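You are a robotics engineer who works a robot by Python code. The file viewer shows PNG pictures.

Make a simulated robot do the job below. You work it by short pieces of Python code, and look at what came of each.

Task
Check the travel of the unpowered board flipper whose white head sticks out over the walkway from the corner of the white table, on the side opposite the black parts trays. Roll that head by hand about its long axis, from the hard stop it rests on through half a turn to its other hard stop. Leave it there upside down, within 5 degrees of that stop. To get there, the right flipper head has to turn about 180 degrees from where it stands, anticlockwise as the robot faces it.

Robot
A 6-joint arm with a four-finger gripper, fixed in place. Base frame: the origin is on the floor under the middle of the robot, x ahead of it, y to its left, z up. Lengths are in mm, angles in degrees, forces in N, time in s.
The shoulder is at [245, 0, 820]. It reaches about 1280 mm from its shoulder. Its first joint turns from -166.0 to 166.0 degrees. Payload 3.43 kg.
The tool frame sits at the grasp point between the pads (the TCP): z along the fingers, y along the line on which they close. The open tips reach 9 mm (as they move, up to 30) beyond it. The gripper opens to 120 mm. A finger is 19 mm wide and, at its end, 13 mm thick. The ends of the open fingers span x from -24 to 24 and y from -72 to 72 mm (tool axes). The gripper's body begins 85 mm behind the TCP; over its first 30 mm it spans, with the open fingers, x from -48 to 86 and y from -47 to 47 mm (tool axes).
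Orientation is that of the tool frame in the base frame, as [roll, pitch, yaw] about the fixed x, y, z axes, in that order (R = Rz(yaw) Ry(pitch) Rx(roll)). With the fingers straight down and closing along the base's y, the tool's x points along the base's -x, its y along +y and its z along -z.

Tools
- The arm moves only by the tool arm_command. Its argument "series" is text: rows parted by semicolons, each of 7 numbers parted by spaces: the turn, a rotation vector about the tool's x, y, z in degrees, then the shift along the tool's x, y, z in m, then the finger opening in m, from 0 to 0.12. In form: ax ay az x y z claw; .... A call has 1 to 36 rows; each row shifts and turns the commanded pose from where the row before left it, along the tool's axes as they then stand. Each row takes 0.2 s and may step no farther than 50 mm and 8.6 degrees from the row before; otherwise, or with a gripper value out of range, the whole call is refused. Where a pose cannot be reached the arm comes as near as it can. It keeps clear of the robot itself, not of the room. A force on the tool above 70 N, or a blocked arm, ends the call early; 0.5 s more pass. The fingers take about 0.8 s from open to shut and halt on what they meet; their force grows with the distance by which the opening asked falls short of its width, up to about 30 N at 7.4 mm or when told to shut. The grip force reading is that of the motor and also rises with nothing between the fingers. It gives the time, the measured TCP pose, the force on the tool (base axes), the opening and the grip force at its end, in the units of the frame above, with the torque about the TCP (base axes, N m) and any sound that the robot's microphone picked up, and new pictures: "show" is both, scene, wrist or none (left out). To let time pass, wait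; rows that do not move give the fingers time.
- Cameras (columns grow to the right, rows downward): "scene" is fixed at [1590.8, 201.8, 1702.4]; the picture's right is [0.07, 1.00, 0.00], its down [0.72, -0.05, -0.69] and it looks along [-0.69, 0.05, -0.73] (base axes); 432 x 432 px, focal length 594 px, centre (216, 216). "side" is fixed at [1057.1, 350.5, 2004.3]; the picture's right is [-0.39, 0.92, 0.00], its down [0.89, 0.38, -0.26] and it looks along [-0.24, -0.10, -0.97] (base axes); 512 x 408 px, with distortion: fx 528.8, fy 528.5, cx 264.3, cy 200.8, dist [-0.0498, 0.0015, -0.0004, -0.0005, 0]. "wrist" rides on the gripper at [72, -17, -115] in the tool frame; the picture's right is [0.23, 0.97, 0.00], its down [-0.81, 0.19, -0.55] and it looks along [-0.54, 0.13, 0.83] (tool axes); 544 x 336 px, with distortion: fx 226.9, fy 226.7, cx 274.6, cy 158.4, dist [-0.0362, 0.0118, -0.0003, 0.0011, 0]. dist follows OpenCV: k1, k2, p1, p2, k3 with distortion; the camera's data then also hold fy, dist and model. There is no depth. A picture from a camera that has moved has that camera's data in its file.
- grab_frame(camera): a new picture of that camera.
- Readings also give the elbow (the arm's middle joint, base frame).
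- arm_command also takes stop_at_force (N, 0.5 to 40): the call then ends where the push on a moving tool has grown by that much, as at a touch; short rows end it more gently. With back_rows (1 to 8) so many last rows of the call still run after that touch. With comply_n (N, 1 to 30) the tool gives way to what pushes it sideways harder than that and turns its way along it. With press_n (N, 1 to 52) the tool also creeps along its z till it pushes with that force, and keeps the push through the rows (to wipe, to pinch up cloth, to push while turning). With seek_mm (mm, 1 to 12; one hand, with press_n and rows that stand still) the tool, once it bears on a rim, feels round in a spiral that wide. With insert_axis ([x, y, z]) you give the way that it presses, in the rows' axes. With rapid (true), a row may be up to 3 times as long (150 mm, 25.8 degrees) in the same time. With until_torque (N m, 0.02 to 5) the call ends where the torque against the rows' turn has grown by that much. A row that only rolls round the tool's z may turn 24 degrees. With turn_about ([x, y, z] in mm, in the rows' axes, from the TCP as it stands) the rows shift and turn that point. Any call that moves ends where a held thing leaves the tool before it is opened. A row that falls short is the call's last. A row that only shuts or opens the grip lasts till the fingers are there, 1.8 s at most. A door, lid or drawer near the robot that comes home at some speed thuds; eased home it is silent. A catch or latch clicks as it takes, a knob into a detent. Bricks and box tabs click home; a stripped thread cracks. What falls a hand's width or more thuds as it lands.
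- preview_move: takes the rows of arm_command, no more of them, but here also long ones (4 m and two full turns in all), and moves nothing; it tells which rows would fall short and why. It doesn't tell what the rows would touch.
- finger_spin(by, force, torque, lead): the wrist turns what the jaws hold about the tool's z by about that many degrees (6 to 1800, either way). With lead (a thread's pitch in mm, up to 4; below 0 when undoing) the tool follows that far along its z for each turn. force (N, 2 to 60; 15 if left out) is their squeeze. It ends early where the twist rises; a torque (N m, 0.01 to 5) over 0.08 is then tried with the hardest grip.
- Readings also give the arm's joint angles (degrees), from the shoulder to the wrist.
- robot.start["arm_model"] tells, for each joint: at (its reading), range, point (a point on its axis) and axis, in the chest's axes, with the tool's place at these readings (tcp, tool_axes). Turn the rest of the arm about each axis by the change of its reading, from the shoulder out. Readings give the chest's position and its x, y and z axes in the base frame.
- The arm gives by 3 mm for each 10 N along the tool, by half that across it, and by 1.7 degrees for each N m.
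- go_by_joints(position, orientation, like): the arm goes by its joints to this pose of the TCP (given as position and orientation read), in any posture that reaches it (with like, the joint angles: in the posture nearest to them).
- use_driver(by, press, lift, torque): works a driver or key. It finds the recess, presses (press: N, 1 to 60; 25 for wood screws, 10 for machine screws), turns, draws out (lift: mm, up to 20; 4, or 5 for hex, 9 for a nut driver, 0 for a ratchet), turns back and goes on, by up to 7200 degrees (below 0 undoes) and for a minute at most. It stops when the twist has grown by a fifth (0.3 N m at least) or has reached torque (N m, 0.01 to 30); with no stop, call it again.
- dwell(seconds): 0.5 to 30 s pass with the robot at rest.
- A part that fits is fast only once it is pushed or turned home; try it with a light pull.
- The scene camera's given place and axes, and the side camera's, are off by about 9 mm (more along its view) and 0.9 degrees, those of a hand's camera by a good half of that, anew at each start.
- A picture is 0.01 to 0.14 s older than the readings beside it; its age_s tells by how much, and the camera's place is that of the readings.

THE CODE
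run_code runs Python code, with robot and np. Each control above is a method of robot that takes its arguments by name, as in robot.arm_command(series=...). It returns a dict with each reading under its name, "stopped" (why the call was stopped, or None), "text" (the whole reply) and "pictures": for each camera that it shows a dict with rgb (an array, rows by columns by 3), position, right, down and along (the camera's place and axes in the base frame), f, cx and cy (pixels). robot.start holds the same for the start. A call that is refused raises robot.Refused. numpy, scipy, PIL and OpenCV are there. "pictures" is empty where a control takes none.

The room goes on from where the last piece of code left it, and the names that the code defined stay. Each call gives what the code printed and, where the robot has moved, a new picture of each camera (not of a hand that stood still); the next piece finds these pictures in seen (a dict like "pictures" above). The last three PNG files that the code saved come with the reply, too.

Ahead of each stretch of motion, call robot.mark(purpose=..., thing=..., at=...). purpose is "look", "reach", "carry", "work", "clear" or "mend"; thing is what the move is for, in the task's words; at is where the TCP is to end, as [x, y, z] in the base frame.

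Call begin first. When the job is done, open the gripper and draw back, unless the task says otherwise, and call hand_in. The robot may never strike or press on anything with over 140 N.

Request:
begin()

```text
The code runs in /workdir/runs/start0.
t: 0.0
position: [521.5, 51.7, 963.0]
orientation: [179.9, 0.0, -180.0]
wrist_force: [-0.2, -0.1, 0.5]
wrist_torque: [-0.03, -0.04, 0.0]
gripper_width: 119.6
gripper_force: 0.2
joint angles: [-11.3, -33.5, 0.0, 93.3, -0.1, 89.3, 11.3]
elbow: [-21.4, -54.4, 1233.9]
chest position: [256.7, 0.5, 821.0]
chest axes: [[0.9999, 0.0, -0.0132], [0.0, 1.0, 0.0], [0.0132, 0.0, 0.9999]]
at 0 s; pictures: scene, wrist, side
```

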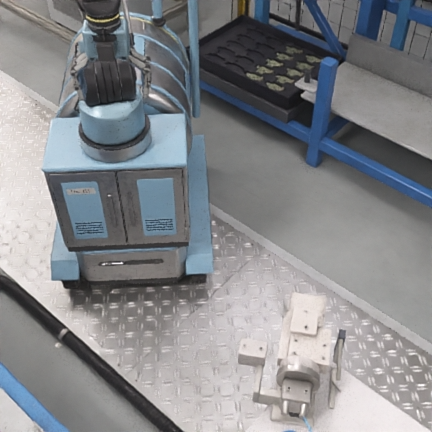

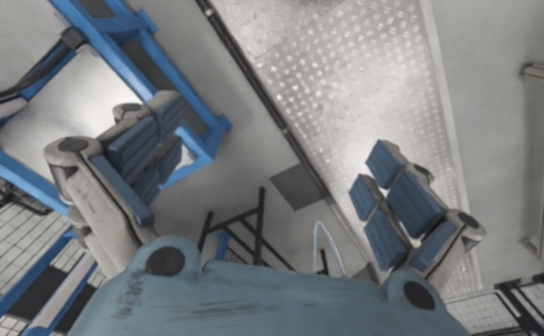

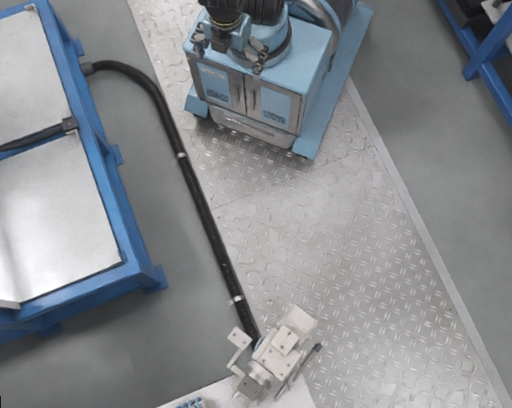

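```python
from PIL import Image
import cv2
print(robot.start.keys())
print(robot.start['arm_model'])
print(robot.start['text'])
P=robot.start['pictures']
for k,v in P.items():
    print(k,{a:b for a,b in v.items() if a!='rgb'})
def crop(img,box,s,name):
    im=Image.fromarray(img).crop(box); im=im.resize((im.width*s,im.height*s),Image.BICUBIC); im.save(name)
crop(P['scene']['rgb'],(220,275,380,432),6,'a.png')
crop(P['side']['rgb'],(200,285,350,408),7,'b.png')
```

```text
dict_keys(['stopped', 'text', 't', 'position', 'orientation', 'wrist_force', 'wrist_torque', 'gripper_width', 'gripper_force', 'joint angles', 'elbow', 'chest position', 'chest axes', 'pictures', 'arm_model'])
{'at': [-11.32, -33.47, 0.0, 93.32, -0.06, 89.25, 11.3], 'range': [[-164.0, 164.0], [-52.0, 84.0], [0.0, 0.0], [28.0, 167.0], [-164.0, 164.0], [-115.0, 115.0], [-172.0, 172.0]], 'point': [[-8.7, 0.0, -160.6], [-10.8, 0.0, -0.6], [-93.3, -16.2, 123.0], [-285.6, -54.0, 411.4], [147.1, 32.6, 391.5], [245.2, 52.3, 392.8], [246.9, 52.4, 327.8]], 'axis': [[0.0132, 0.0, -0.9999], [0.0, 0.0, 0.0], [0.0, 0.0, 0.0], [0.0, 0.0, 0.0], [0.9805, 0.1964, 0.0129], [-0.1963, 0.9805, -0.0036], [0.0262, 0.0015, -0.9997]], 'slides': [False, False, False, False, False, False, False], 'tcp': [251.5, 52.7, 149.9], 'tool_axes': [[-0.9997, -0.0003, -0.0262], [-0.0004, 1.0, 0.0015], [0.0262, 0.0015, -0.9997]]}
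t: 0.0
position: [521.5, 51.7, 963.0]
orientation: [179.9, 0.0, -180.0]
wrist_force: [-0.2, -0.1, 0.5]
wrist_torque: [-0.03, -0.04, 0.0]
gripper_width: 119.6
gripper_force: 0.2
joint angles: [-11.3, -33.5, 0.0, 93.3, -0.1, 89.3, 11.3]
elbow: [-21.4, -54.4, 1233.9]
chest position: [256.7, 0.5, 821.0]
chest axes: [[0.9999, 0.0, -0.0132], [0.0, 1.0, 0.0], [0.0132, 0.0, 0.9999]]
scene {'position': array([1590.8,  201.8, 1702.4]), 'right': array([0.0677, 0.9977, 0.    ]), 'down': array([ 0.7249, -0.0492, -0.6871]), 'along': array([-0.6855,  0.0465, -0.7266]), 'f': 593.5, 'cx': 216.0, 'cy': 216.0, 'age_s': 0.049}
wrist {'position': array([ 449.8,   34.5, 1078.3]), 'right': array([-0.2292,  0.9734,  0.0021]), 'down': array([0.8112, 0.1899, 0.5532]), 'along': array([ 0.5381,  0.1286, -0.833 ]), 'f': 226.9, 'cx': 274.6, 'cy': 158.4, 'fy': 226.7, 'dist': array([-0.0362,  0.0118, -0.0003,  0.0011,  0.    ]), 'model': 'radial', 'age_s': 0.043}
side {'position': array([1057.1,  350.5, 2004.3]), 'right': array([-0.3939,  0.9192,  0.    ]), 'down': array([ 0.8874,  0.3803, -0.2604]), 'along': array([-0.2394, -0.1026, -0.9655]), 'f': 528.8, 'cx': 264.3, 'cy': 200.8, 'fy': 528.5, 'dist': array([-0.0498,  0.0015, -0.0004, -0.0005,  0.    ]), 'model': 'radial', 'age_s': 0.031}
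at 0 s; pictures: a.png, b.png
```

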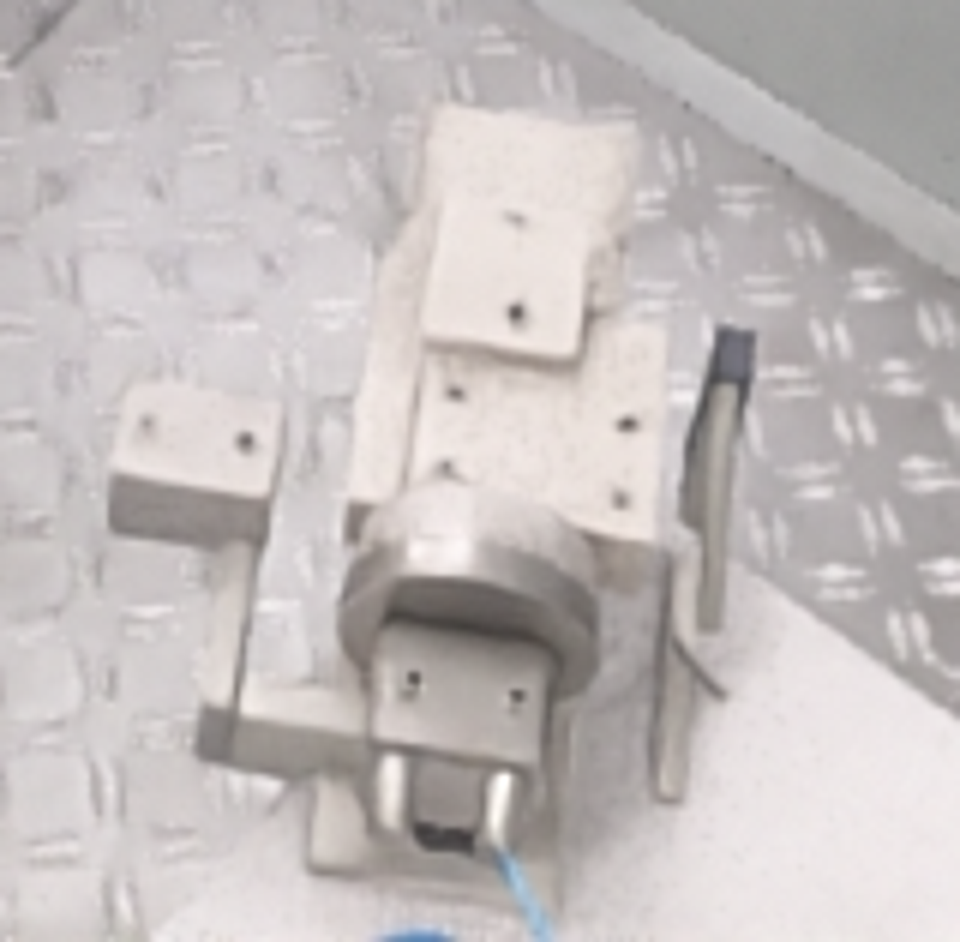

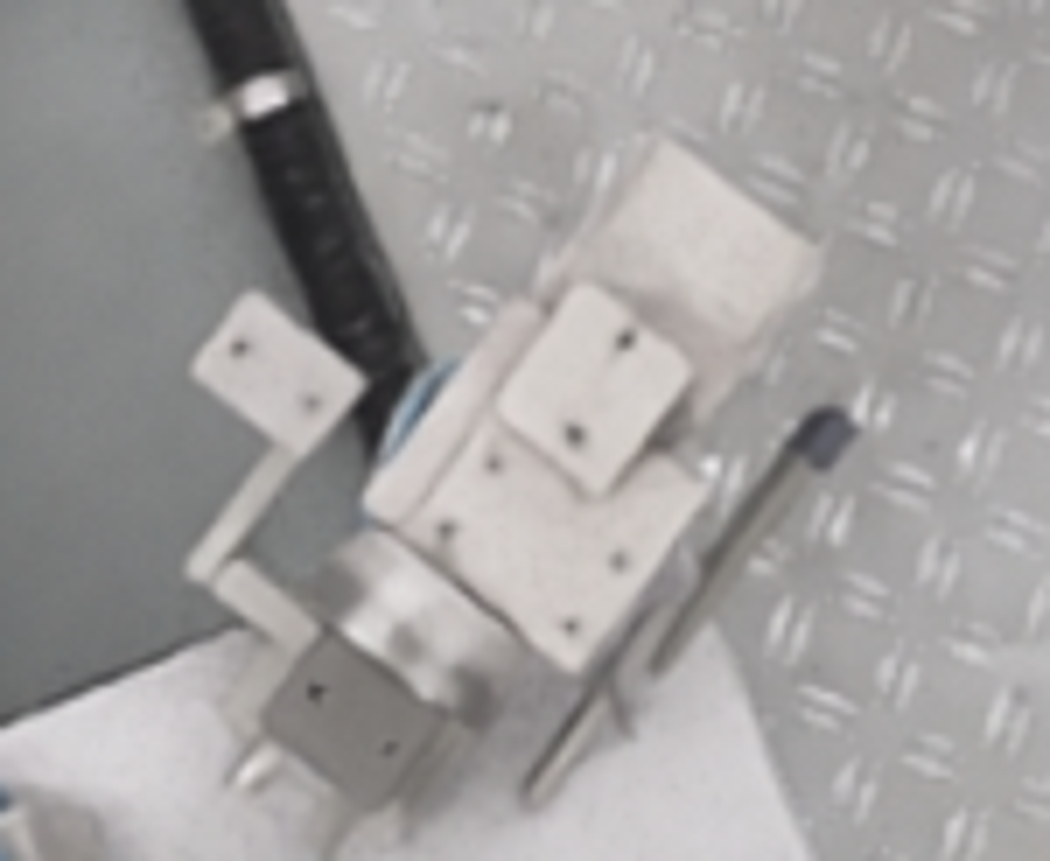

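```python
def Kd(c):
    K=np.array([[c['f'],0,c['cx']],[0,c.get('fy',c['f']),c['cy']],[0,0,1.]]); return K,np.array(c.get('dist',np.zeros(5)),float)
def Rc(c): return np.array([c['right'],c['down'],c['along']],float).T
def ray(c,uv):
    K,d=Kd(c); p=cv2.undistortPoints(np.array([[uv]],float),K,d)[0,0]
    v=Rc(c)@np.array([p[0],p[1],1]); return np.array(c['position'],float),v/np.linalg.norm(v)
def proj(c,X):
    K,d=Kd(c); X=np.atleast_2d(np.array(X,float)); q=(X-np.array(c['position']))@Rc(c)
    return cv2.projectPoints(q,np.zeros(3),np.zeros(3),K,d)[0][:,0]
def tri(rs):
    A=np.zeros((3,3));b=np.zeros(3)
    for o,v in rs:
        M=np.eye(3)-np.outer(v,v);A+=M;b+=M@o
    X=np.linalg.solve(A,b); return X,[round(float(np.linalg.norm(np.cross(X-o,v))),1) for o,v in rs]
np.set_printoptions(precision=1,suppress=True)
F={'top1':((515,217),(626,340)),'top2':((516,314),(574,435)),'b1':((455,392),(493,462)),'b2':((446,467),(446,529)),'b3':((627,424),(618,560)),'b4':((620,498),(570,626)),
'l1':((147,425),(239,347)),'l2':((245,441),(311,402)),'h1':((413,683),(316,691)),'h2':((517,697),(390,747)),'tipL':((432,103),(665,137)),'tipR':((637,124),(822,252)),'sens':((735,345),(828,432)),
'bodyRfar':((667,325),(710,484)),'bodyRnear':((657,540),(575,672)),'Lnear':((350,498),(365,500)),'topNR':((578,358),(597,494)),'topNL':((424,338),(497,405))}
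sa=lambda p:(220+p[0]/6-.5,275+p[1]/6-.5); sb=lambda p:(200+p[0]/7-.5,285+p[1]/7-.5)
X={}
for k,(a,b) in F.items():
    X[k],e=tri([ray(P['scene'],sa(a)),ray(P['side'],sb(b))]); print(k,X[k],e)
# average frames
fr={c:[robot.grab_frame(camera=c)['pictures'][c]['rgb'].astype(float) for i in range(6)] for c in ('scene','side')}
av={c:np.mean(fr[c],0).astype(np.uint8) for c in fr}
crop(av['scene'],(220,275,380,432),6,'a.png')
crop(av['side'],(200,285,350,408),7,'b.png')
```

```text
top1 [1018.5  392.7  848.2] [2.0, 2.0]
top2 [1050.4  388.4  847.3] [1.3, 1.3]
b1 [1067.4  369.3  836.1] [1.5, 1.5]
b2 [1091.1  363.4  836.4] [1.0, 1.0]
b3 [1079.2  415.7  833.6] [1.7, 1.7]
b4 [1102.6  409.5  834.5] [1.3, 1.3]
l1 [1066.6  283.4  826.9] [1.2, 1.2]
l2 [1073.   310.4  825.9] [1.1, 1.1]
h1 [1150.4  346.   829. ] [0.9, 0.9]
h2 [1156.4  372.9  829.3] [0.7, 0.7]
tipL [954.8 381.3 817.3] [2.3, 2.3]
tipR [969.  440.7 820.6] [2.9, 2.9]
sens [1017.6  467.6  771.7] [3.2, 3.2]
bodyRfar [1047.6  433.3  832.8] [1.9, 1.9]
bodyRnear [1114.7  416.8  832.5] [2.1, 2.1]
Lnear [1093.2  337.3  826.6] [1.0, 1.0]
topNR [1064.   402.6  844.9] [2.4, 2.4]
topNL [1051.3  363.3  838.9] [1.0, 1.0]
at 0 s; pictures: a.png, b.png
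```

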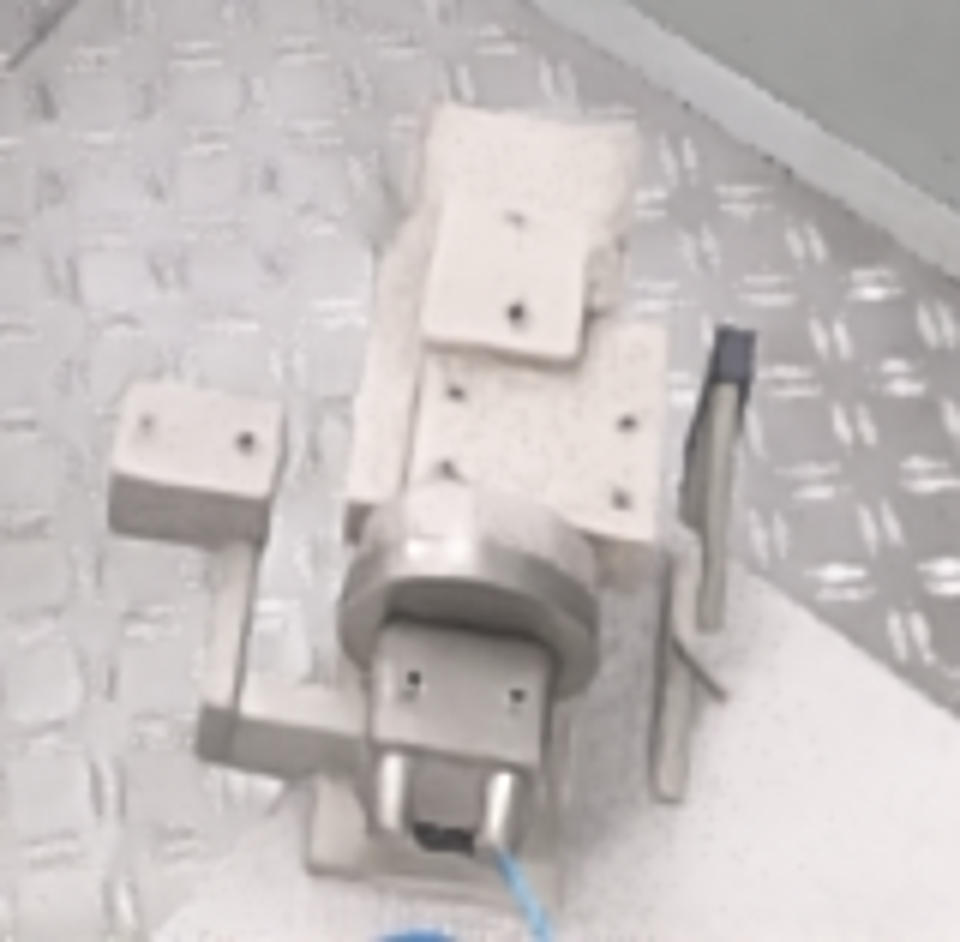

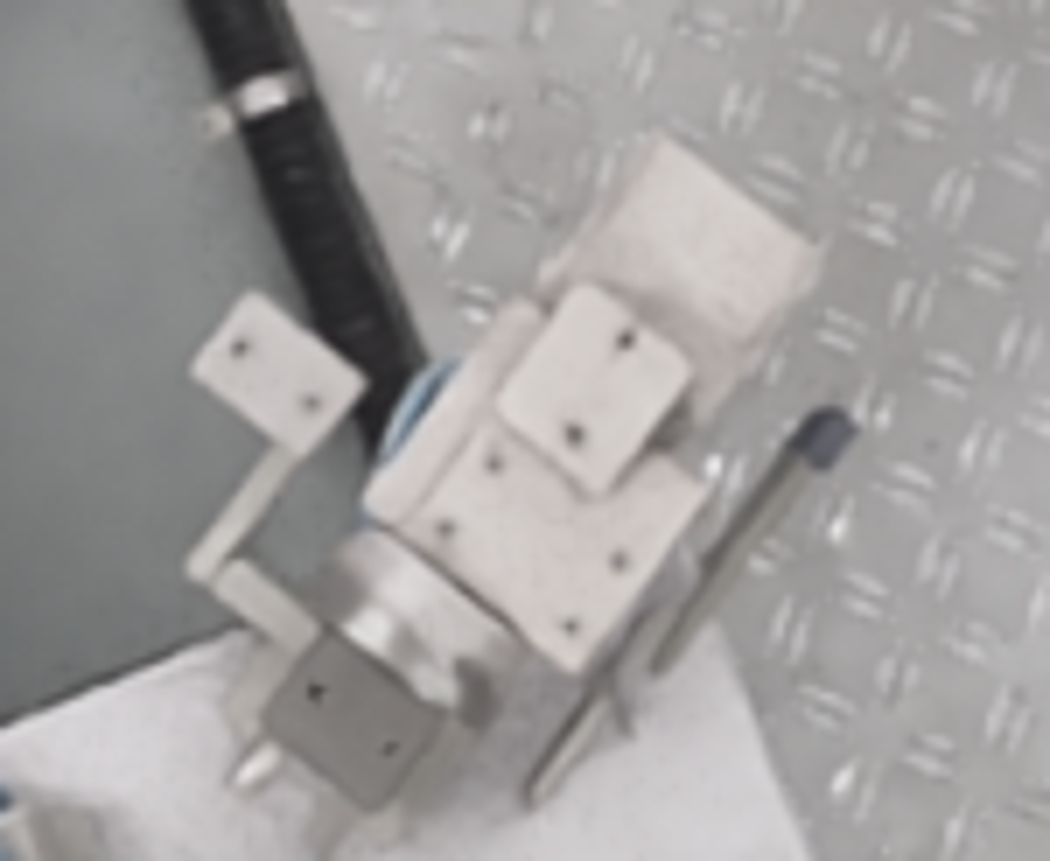

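```python
from scipy.spatial.transform import Rotation as Ro, Slerp
from scipy.optimize import least_squares
am=robot.start['arm_model']
CP=np.array(robot.start['chest position']); CA=np.array(robot.start['chest axes']).T
ax=np.array(am['axis'],float); ax[1]=ax[5]; ax[3]=-ax[5]
pts=np.array(am['point']); q0=np.array(am['at'])
def fk(q):
    R=np.array(am['tool_axes']).T; p=np.array(am['tcp'])
    for i in range(6,-1,-1):
        if i==2: continue
        r=Ro.from_rotvec(np.radians(q[i]-q0[i])*ax[i]/np.linalg.norm(ax[i])).as_matrix()
        R=r@R; p=pts[i]+r@(p-pts[i])
    return CP+CA@p, CA@R
def ik(p,R,qi):
    f=lambda q:np.r_[fk(q)[0]-p,300*Ro.from_matrix(fk(q)[1]@R.T).as_rotvec(),q[2]]
    return least_squares(f,qi).x
def pose(r): return np.array(r['position'],float),Ro.from_euler('xyz',r['orientation'],degrees=True).as_matrix()
def Rtool(head,roll,pitch=0):
    # roll 0: camera (tool x) down ; roll about tool z
    h=np.radians(head);pt=np.radians(pitch); z=np.array([np.cos(h)*np.cos(pt),np.sin(h)*np.cos(pt),np.sin(pt)]); y=np.array([-np.sin(h),np.cos(h),0]); x=np.cross(y,z)
    return np.c_[x,y,z]@Ro.from_euler('z',roll,degrees=True).as_matrix()
def rows(p,R,way):
    out=[]
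    for p2,R2,w in way:
        rv=Ro.from_matrix(R.T@R2).as_rotvec(degrees=True); d=R.T@(p2-p)/1000
        out.append(' '.join('%.4f'%a for a in rv)+' '+' '.join('%.6f'%a for a in d)+' %.4f'%w); p,R=p2,R2
    return '; '.join(out)
p0,R0=pose(robot.start)
u=np.array([np.cos(np.radians(-14.2)),np.sin(np.radians(-14.2)),0]); tip=np.array([962,409,806.])
for roll in (-90,90,0,180):
    pg=tip-90*u; Rg=Rtool(-14.2,roll)
    print('roll',roll,'tool x',Rg[:,0], 'angle',Ro.from_matrix(R0.T@Rg).magnitude()*57.3)
    sl=Slerp([0,1],Ro.from_matrix([R0,Rg])); q=q0.copy(); way=[]
    for t in np.linspace(0,1,25)[1:]:
        way.append((p0+(pg-p0)*t,sl(t).as_matrix(),0.08)); q=ik(way[-1][0],way[-1][1],q)
    print(' pre',q)
    q=ik(tip+25*u,Rg,q); print(' grasp',q)
    way.append((tip+25*u,Rg,0.08))
    for k in (60,120,185): way.append((tip+25*u,Rtool(-14.2,roll-k),0.08))
    print(robot.preview_move(series=rows(p0,R0,way))['text'])
```

```text
roll -90 tool x [-0.2 -1.  -0. ] angle 112.24492291966853
 pre [ -51.3   35.3    0.   113.8 -108.8   74.    51. ]
 grasp [ -42.5   39.6    0.   121.7 -114.8   67.    49.8]
would fall short: row 28 (row 28: joint 6 at its end (1 is at the shoulder); short by 0.0 mm and 12.0 degrees; another posture of the arm reaches the last pose)
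roll 90 tool x [ 0.2  1.  -0. ] angle 128.47143673704608
 pre [ -51.3   35.3    0.   113.8 -108.8   74.   231. ]
 grasp [ -42.5   39.6   -0.   121.7 -114.8   67.   229.8]
would fall short: row 24, 25 (row 24: joint 6 at its end (1 is at the shoulder); short by 22.0 mm and 8.0 degrees; another posture of the arm reaches the last pose)
roll 0 tool x [ 0.  0. -1.] angle 90.89436433326915
 pre [ -51.3   35.3    0.   113.8 -108.8   74.   141. ]
 grasp [ -42.5   39.6    0.   121.7 -114.8   67.   139.8]
every row is in reach
roll 180 tool x [0. 0. 1.] angle 170.05493259862754
 pre [ -51.3   35.3    0.   113.8 -108.8   74.   -39. ]
 grasp [ -42.5   39.6    0.   121.7 -114.8   67.   -40.2]
would fall short: row 27, 28 (row 27: joint 6 at its end (1 is at the shoulder); short by 0.0 mm and 37.0 degrees; another posture of the arm reaches the last pose)
at 0 s; pictures: scene, wrist, side
```

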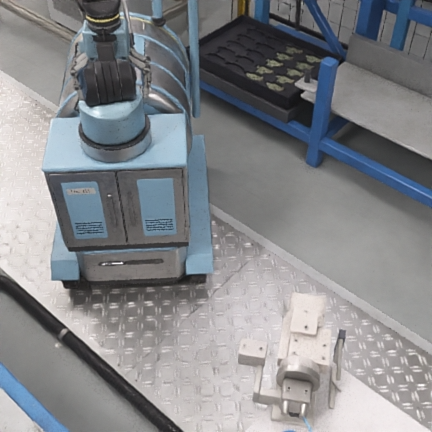

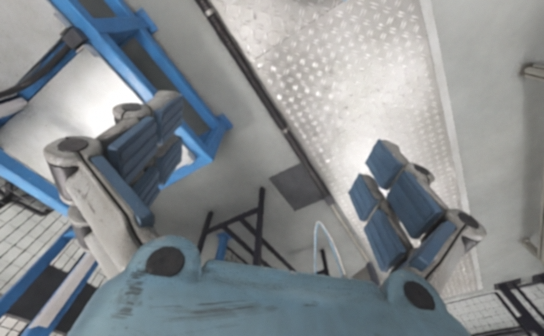

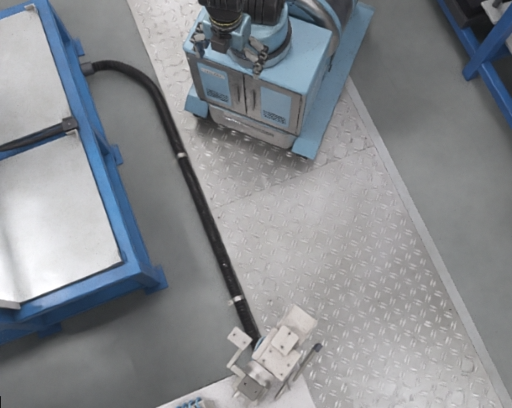

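```python
def ease(n,a=0.25):
    t=(np.arange(n)+.5)/n; v=np.minimum(1,np.minimum(t,1-t)/a); v=np.sin(v*np.pi/2); return np.cumsum(v)/v.sum()
pg=tip-100*u; Rg=Rtool(-14.2,0); pc=pg-110*u
sl=Slerp([0,1],Ro.from_matrix([R0,Rg]))
ts=np.linspace(0,1,400); B=np.array([(1-t)**2*p0+2*t*(1-t)*pc+t*t*pg for t in ts]); L=np.r_[0,np.cumsum(np.linalg.norm(np.diff(B,axis=0),axis=1))]
way=[(np.array([np.interp(s*L[-1],L,B[:,i]) for i in range(3)]),sl(min(s,1)).as_matrix(),0.12-0.02*s) for s in ease(16)]
s=rows(p0,R0,way); pv=robot.preview_move(series=s)['text']; print(L[-1],pv)
if 'every row is in reach' in pv:
    robot.mark(purpose='reach',thing='flipper head',at=pg.tolist())
    r=robot.arm_command(series=s); print(r['text']); pcmd,Rcmd=pg,Rg
```

```text
555.4820826112563 every row is in reach
t: 4.0
position: [863.4, 433.8, 806.6]
orientation: [165.1, 90.0, 150.8]
wrist_force: [0.7, -0.6, -0.2]
wrist_torque: [-0.02, 0.02, 0.02]
gripper_width: 99.4
gripper_force: 0.0
joint angles: [-52.9, 39.5, 0.0, 152.8, -90.7, 67.0, 90.5]
elbow: [435.5, 250.6, 1204.1]
joints allow a turn about the tool's z of: [80.0, -260.0]
chest position: [256.4, 0.6, 820.9]
chest axes: [[0.9999, 0.0, -0.0133], [0.0, 1.0, -0.0001], [0.0133, 0.0001, 0.9999]]
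at 4 s; pictures: scene, wrist, side
```

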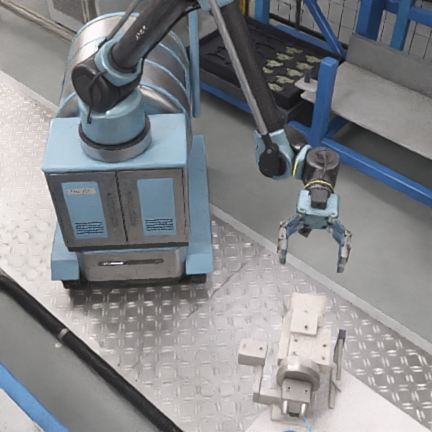

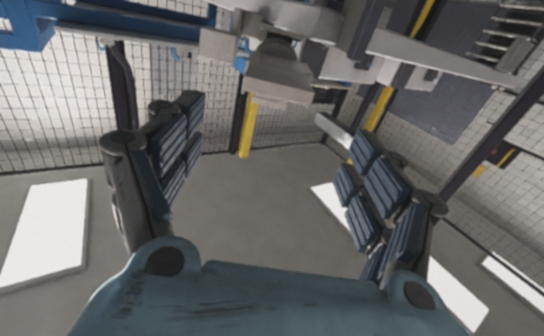

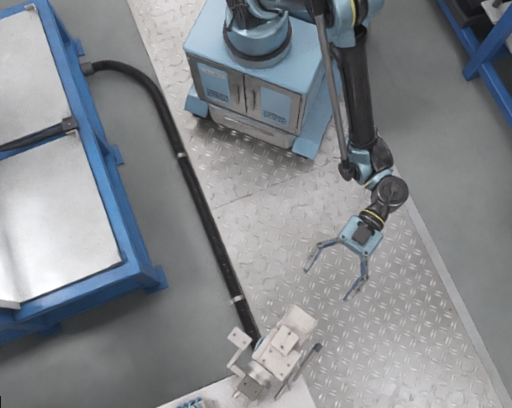

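```python
def avg(c,n=5):
    fs=[robot.grab_frame(camera=c)['pictures'][c] for i in range(n)]; d=dict(fs[0]); d['rgb']=np.mean([f['rgb'] for f in fs],0).astype(np.uint8); return d
S1={c:avg(c) for c in ('scene','side','wrist')}; r1=r
def virt(c,look,f=1200,size=(1100,800),up=(0,0,1),gain=1.0):
    z=np.array(look,float)-c['position']; z/=np.linalg.norm(z); x=np.cross(z,up); x/=np.linalg.norm(x); y=np.cross(z,x)
    v=dict(position=c['position'],right=x,down=y,along=z,f=f,cx=size[0]/2,cy=size[1]/2)
    uu,vv=np.meshgrid(np.arange(size[0]),np.arange(size[1])); D=((uu-v['cx'])/f)[...,None]*x+((vv-v['cy'])/f)[...,None]*y+z
    m=proj(c,c['position']+D.reshape(-1,3)*100).reshape(size[1],size[0],2).astype(np.float32)
    v['rgb']=np.clip(cv2.remap(c['rgb'],m[...,0],m[...,1],cv2.INTER_CUBIC)*gain,0,255).astype(np.uint8); return v
V1=virt(S1['wrist'],tip+np.array([0,0,-15]),gain=1.4); Image.fromarray(V1['rgb']).save('c.png')
crop(S1['scene']['rgb'],(230,180,390,350),6,'a.png')
crop(S1['side']['rgb'],(250,210,400,360),7,'b.png')
```

```text
at 4 s; pictures: c.png, a.png, b.png
```

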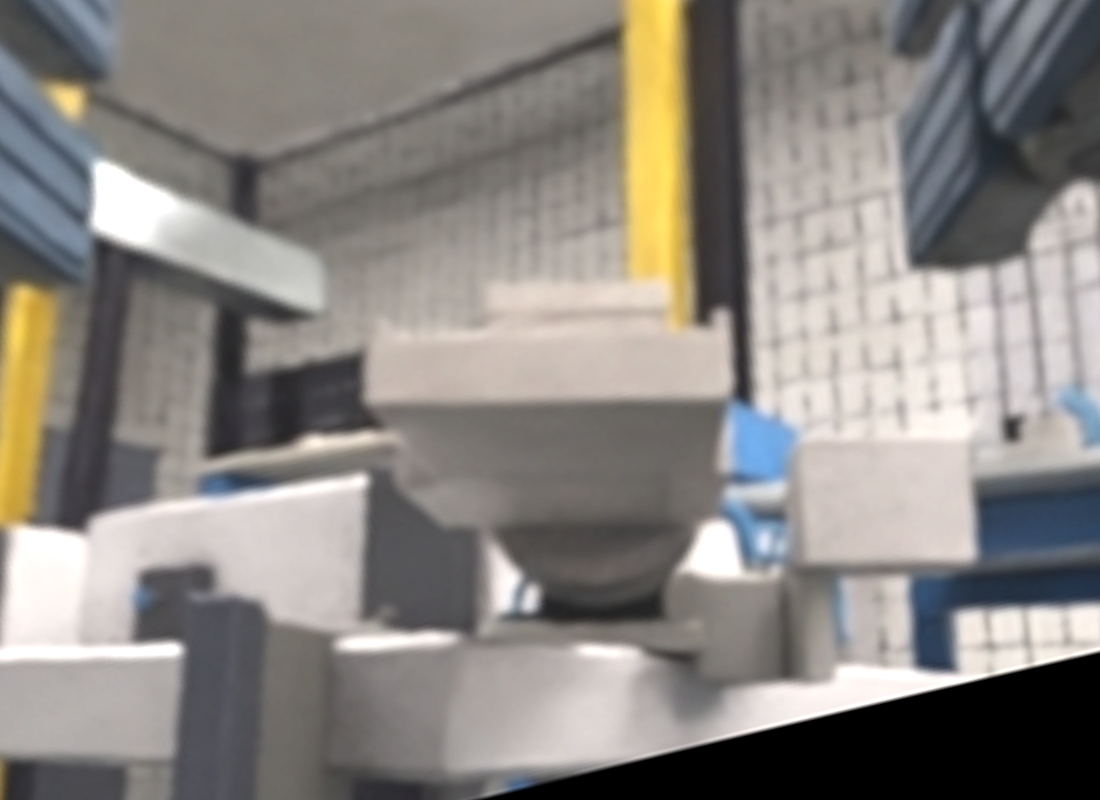

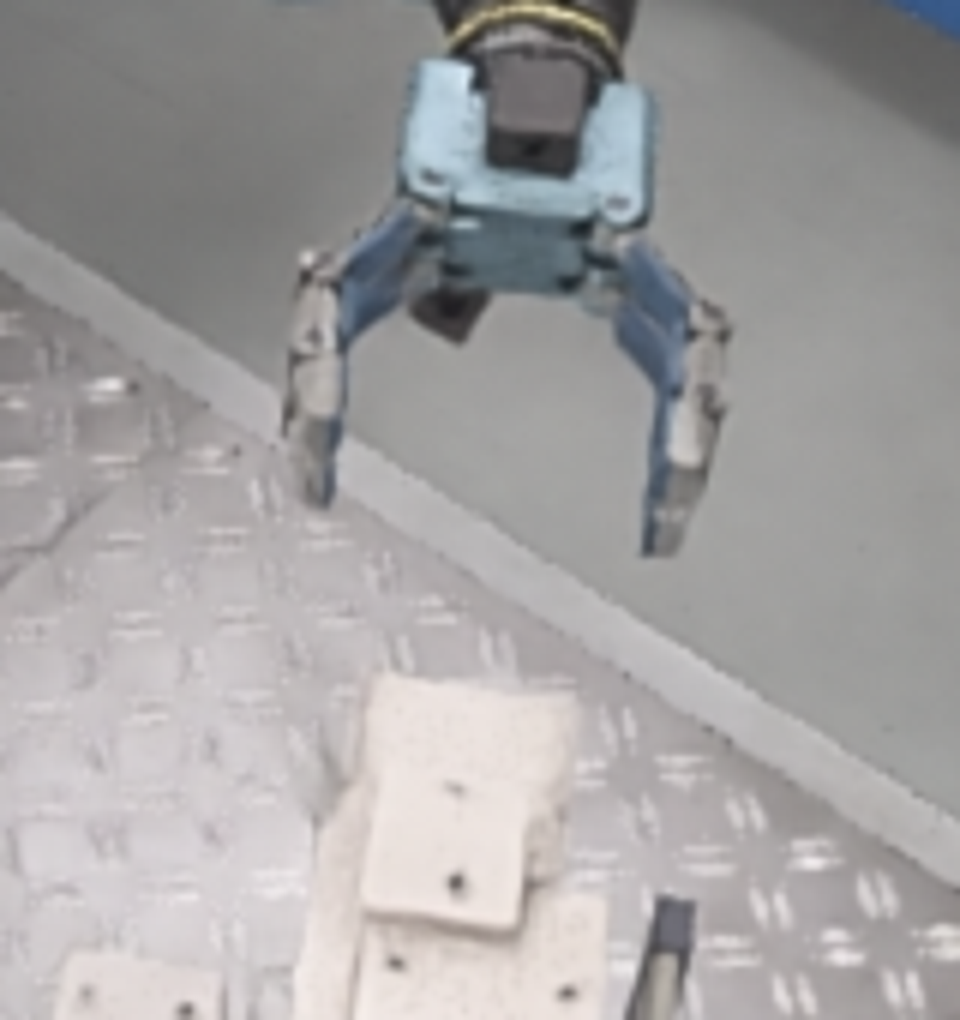

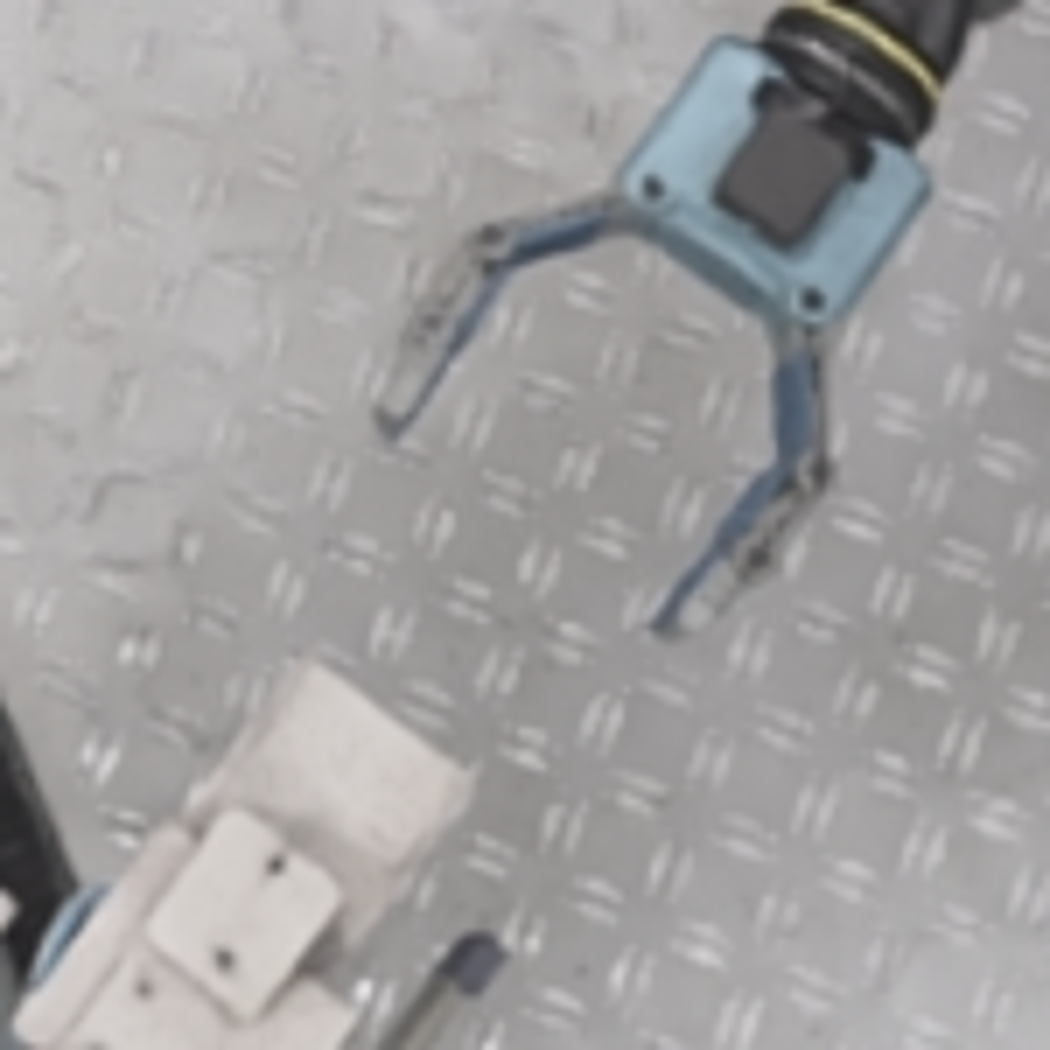

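```python
p1,R1=pose(r1)
def mark(c,Xs,box,s,name,gain=1.0):
    im=np.array(Image.fromarray(np.clip(c['rgb']*gain,0,255).astype(np.uint8)).crop(box).resize(((box[2]-box[0])*s,(box[3]-box[1])*s),Image.BICUBIC))
    if len(Xs):
        for q in proj(c,Xs):
            cv2.circle(im,(int((q[0]-box[0]+.5)*s),int((q[1]-box[1]+.5)*s)),3,(255,0,0),-1)
    Image.fromarray(im).save(name)
T=[p1+R1@np.array([x,y,z]) for x in(-24,-5,5,24) for y in(-49.7,49.7) for z in (17,)]
mark(S1['wrist'],T,(90,75,230,240),6,'a.png',1.7); mark(S1['wrist'],T,(320,115,460,280),6,'b.png',1.7)
mark(S1['wrist'],[],(185,0,385,125),6,'c.png',1.5)
sa2=lambda p:(230+p[0]/6-.5,180+p[1]/6-.5); sb2=lambda p:(250+p[0]/7-.5,210+p[1]/7-.5)
for k,(a,b) in {'scrL':((432,178),(653,187)),'scrR':((617,204),(812,299))}.items():
    Y,e=tri([ray(S1['scene'],sa2(a)),ray(S1['side'],sb2(b))]); print(k,Y,R1.T@(Y-p1),e)
for k,w in {'tipL':(728,332),'tipR':(372,337),'sens':(225,600)}.items():
    a,b=F[k]; print(k,tri([ray(P['scene'],sa(a)),ray(P['side'],sb(b)),ray(V1,w)]),tri([ray(P['side'],sb(b)),ray(V1,w)]))
```

```text
scrL [778.3 424.3 850. ] [-43.4 -30.2 -80.1] [4.0, 4.0]
scrR [791.6 484.  847.1] [-40.5  30.9 -82. ] [4.2, 4.2]
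tipL (array([950.5, 381. , 804.6]), [5.8, 3.0, 3.9]) (array([952.5, 378.4, 802.9]), [1.2, 1.2])
tipR (array([964.7, 442.6, 805.5]), [6.2, 4.3, 3.1]) (array([966.7, 440.7, 802.9]), [1.5, 1.5])
sens (array([1014.3,  469.8,  759.7]), [4.8, 4.5, 1.9]) (array([1015.9,  468.1,  757.7]), [2.2, 2.2])
at 4 s; pictures: a.png, b.png, c.png
```

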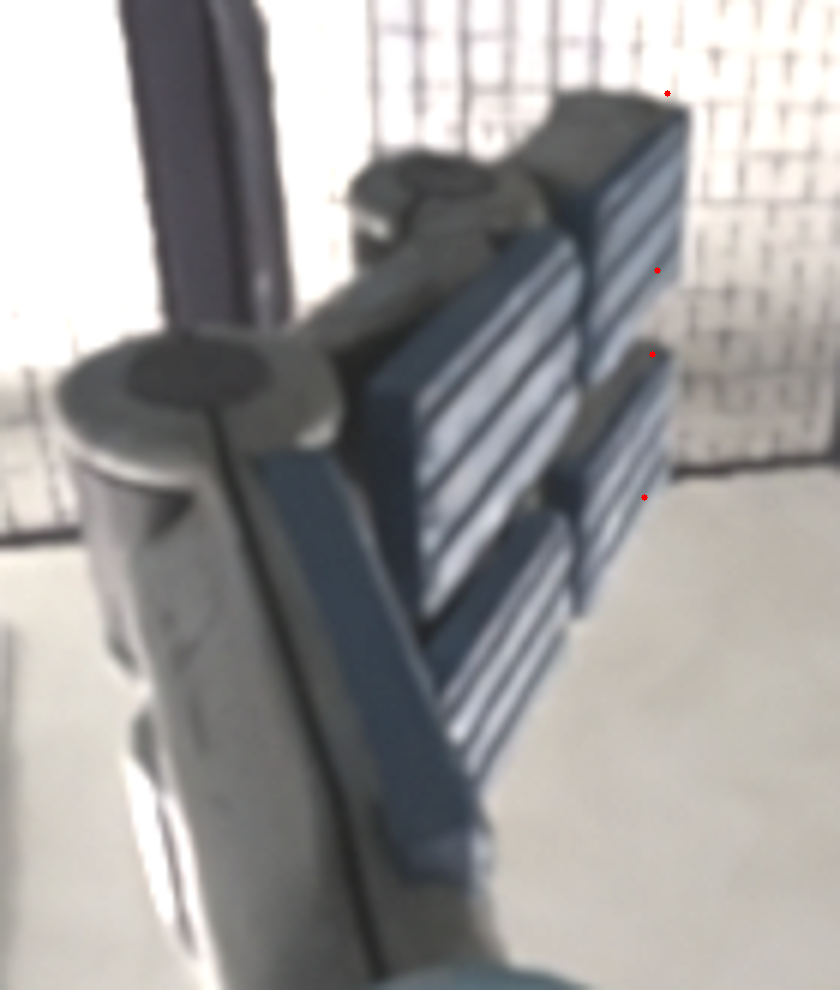

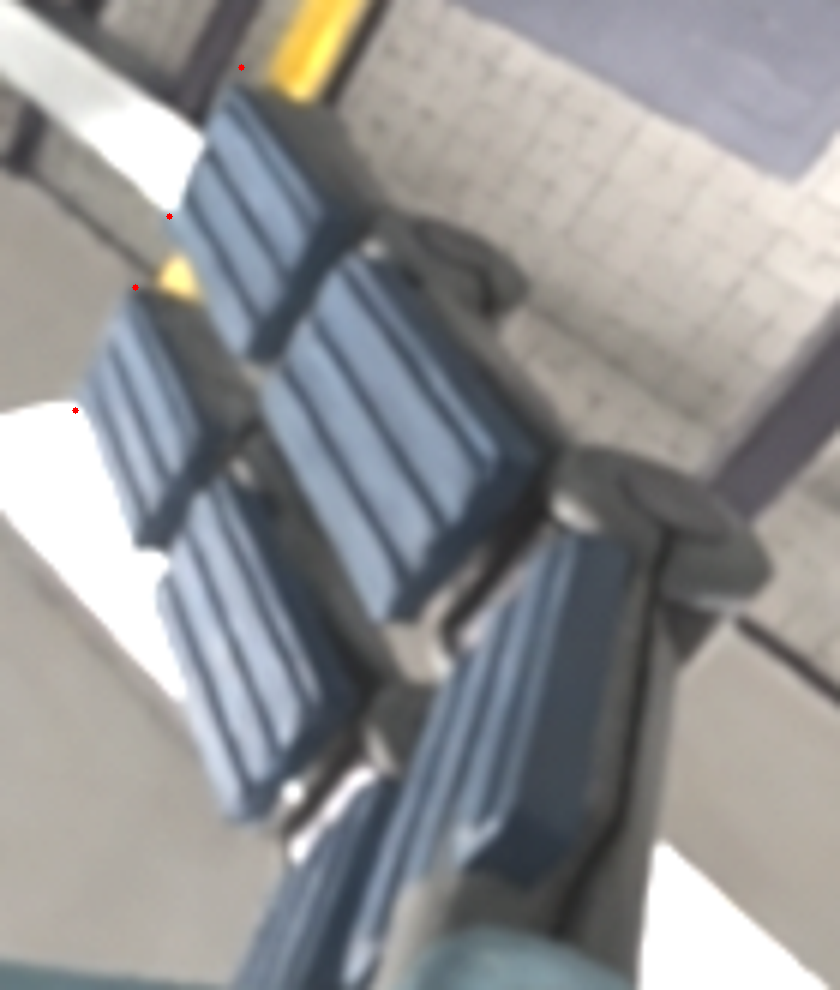

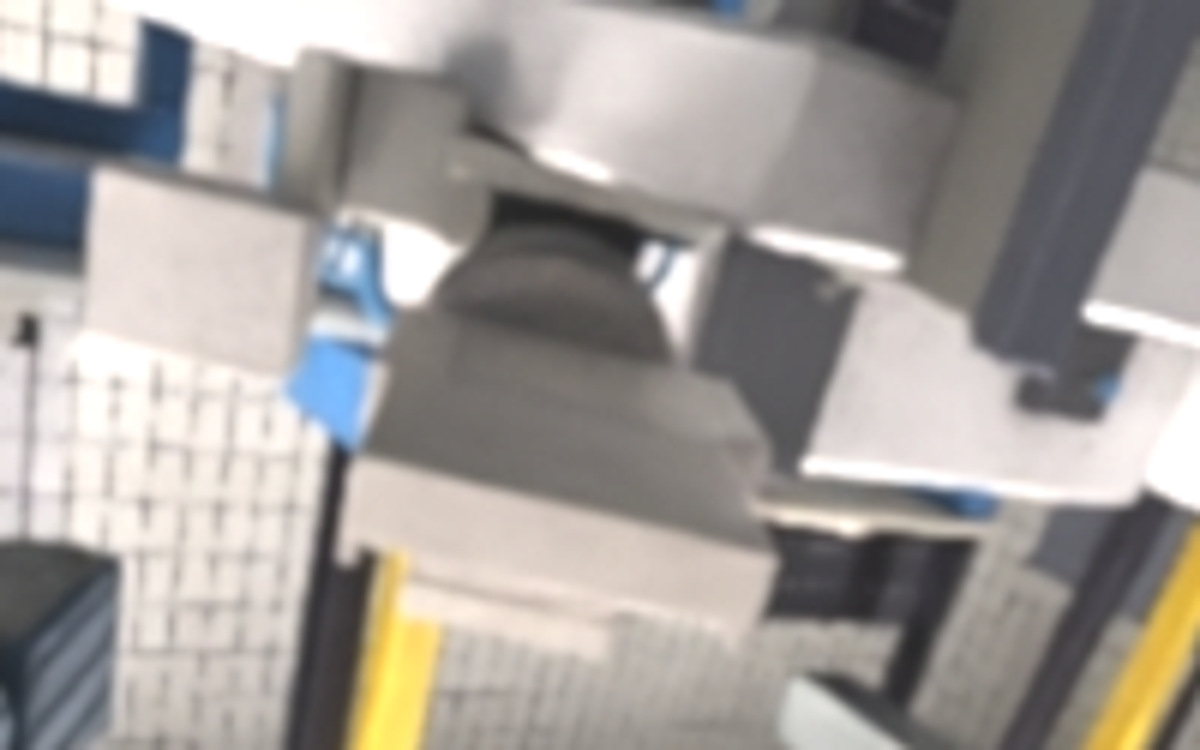

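```python
def v2w(V,c,uv):
    o,v=ray(V,uv); return proj(c,o+v*100)[0]
wa=lambda p:(90+p[0]/6-.5,75+p[1]/6-.5); wb=lambda p:(320+p[0]/6-.5,115+p[1]/6-.5)
obs=[] # (cam,name,uv,sigma)
for k,(a,b) in F.items():
    sg=0.4 if k[-1].isdigit() else 1.0
    if k=='sens': continue
    obs+=[('scene',k,sa(a),sg),('side',k,sb(b),sg)]
for k,(a,b) in {'blkO':((133,385),(250,288)),'blkI':((287,400),(369,378)),'tpP':(None,(694,365)),'tpM':(None,(582,280))}.items():
    if a: obs.append(('scene',k,sa(a),.7))
    obs.append(('side',k,sb(b),.7))
for k,w in {'tipL':(730,330),'tipR':(370,335),'blkO':(970,437),'blkI':(800,440),'tpP':(488,285),'tpM':(668,283)}.items(): obs.append(('w1',k,v2w(V1,S1['wrist'],w),.7))
for k,(a,b) in {'scrL':((432,178),(653,187)),'scrR':((617,204),(812,299))}.items(): obs+=[('scene',k,sa2(a),.4),('side',k,sb2(b),.4)]
for x,a,b in ((24,(688,108),(232,85)),(5,(680,283),(168,225)),(-5,(672,358),(130,298)),(-24,(667,495),(76,405))):
    obs+=[('w1',('f',x,-1),wa(a),1.),('w1',('f',x,1),wb(b),1.)]
obs+=[('side',('f',-24,-1),sb2((398,436)),.7),('side',('f',-24,1),sb2((651,629)),.7),('scene',('f',24,-1),sa2((330,507)),.7),('scene',('f',24,1),sa2((642,556)),.7)]
WC={'w1':(S1['wrist'],R1)}
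def adj(c,d,Rt=np.eye(3)):
    c=dict(c); R=Ro.from_rotvec(Rt@d[3:],degrees=True).as_matrix()@Rc(c); c['position']=c['position']+Rt@d[:3]; c['right'],c['down'],c['along']=R.T; return c
def BA(obs):
    names=sorted({o[1] for o in obs if isinstance(o[1],str) and not o[1].startswith('scr')})
    def un(x):
        C={'scene':adj(S1['scene'],x[:6]),'side':adj(S1['side'],x[6:12])}
        for k,(c,Rt) in WC.items(): C[k]=adj(c,x[12:18],Rt)
        return C,x[18:23],dict(zip(names,x[23:].reshape(-1,3)))
    def f(x):
        C,g,Y=un(x); res=list(x[:18]/np.r_[[6]*3,[.55]*3,[6]*3,[.55]*3,[3]*3,[.3]*3]); res.append((g[4]-49.7)/1.)
        for c,k,uv,sg in obs:
            if isinstance(k,tuple): Z=p1+R1@np.array([k[1],k[2]*g[4],g[3]])
            elif k.startswith('scr'): Z=p1+R1@np.array([g[0],g[1]*(1 if k=='scrR' else -1),g[2]])
            else: Z=Y[k]
            res+=list((proj(C[c],Z)[0]-uv)/sg)
        return np.array(res)
    C,_,_=un(np.zeros(23+3*len(names)))
    x0=np.r_[np.zeros(18),-42,30,-81,17,49.7,np.concatenate([tri([ray(C[o[0]],o[2]) for o in obs if o[1]==n])[0] for n in names])]
    so=least_squares(f,x0); print('cost',so.cost,len(so.fun)-len(x0),so.x[:23]); return un(so.x)
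C,g,Y=BA(obs)
vv=np.array([-u[1],u[0],0]); Bm=np.c_[u,vv,[0,0,1]]
for k in Y: print(k,Y[k],Bm.T@(Y[k]-tip))
```

```text
cost 15.518995890532924 57 [ -3.2   1.2  -2.   -0.3  -0.4   0.2  -0.9  -0.1   4.4  -0.    0.2  -0.8
   2.9  -1.6   1.1   0.1   0.2  -0.1 -16.5  31.2 -94.1  23.2  50.3]
Lnear [1087.7  335.3  806.3] [139.9 -40.7   0.3]
b1 [1061.8  368.   816.2] [106.8 -15.3  10.2]
b2 [1085.9  361.8  816.9] [131.6 -15.4  10.9]
b3 [1074.4  415.1  814.5] [107.4  33.5   8.5]
b4 [1098.2  408.5  816. ] [132.1  32.9  10. ]
blkI [1053.1  322.2  802.8] [109.6 -61.8  -3.2]
blkO [1043.5  277.6  802.9] [ 111.3 -107.4   -3.1]
bodyRfar [1042.3  433.1  813.3] [71.9 43.   7.3]
bodyRnear [1110.5  416.1  814.2] [142.3  43.3   8.2]
h1 [1146.2  343.8  810.1] [194.5 -18.    4.1]
h2 [1152.6  371.   811.1] [194.1   9.9   5.1]
l1 [1059.8  280.6  805. ] [ 126.3 -100.5   -1. ]
l2 [1066.7  308.1  804.6] [126.2 -72.2  -1.4]
tipL [946.4 377.8 797.4] [ -7.4 -34.1  -8.6]
tipR [961.5 440.8 797.9] [-8.3 30.7 -8.1]
top1 [1012.   392.2  827.9] [52.6 -4.  21.9]
top2 [1044.6  387.4  827.6] [85.4 -0.6 21.6]
topNL [1045.1  361.9  818.6] [ 92.2 -25.3  12.6]
topNR [1058.7  402.1  825.5] [95.4 17.  19.5]
tpM [1000.3  373.2  826. ] [ 45.9 -25.3  20. ]
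tpP [1010.9  413.7  826.8] [46.3 16.5 20.8]
at 4 s; pictures: none, as the robot has not moved
```

```python
def circ(a,l,z,r,n=48): return np.array([tip+Bm@np.array([a,l+r*np.cos(t),z-806+r*np.sin(t)]) for t in np.linspace(0,2*np.pi,n,endpoint=False)])
mark(C['scene'],[],(265,340,335,420),13,'a.png'); mark(C['side'],[],(228,345,290,408),16,'b.png')
V1=virt(C['w1'],tip+Bm@np.array([150,-4,-20]),f=2400,gain=2.0); Image.fromarray(V1['rgb']).save('c.png')
```

```text
at 4 s; pictures: a.png, b.png, c.png
```

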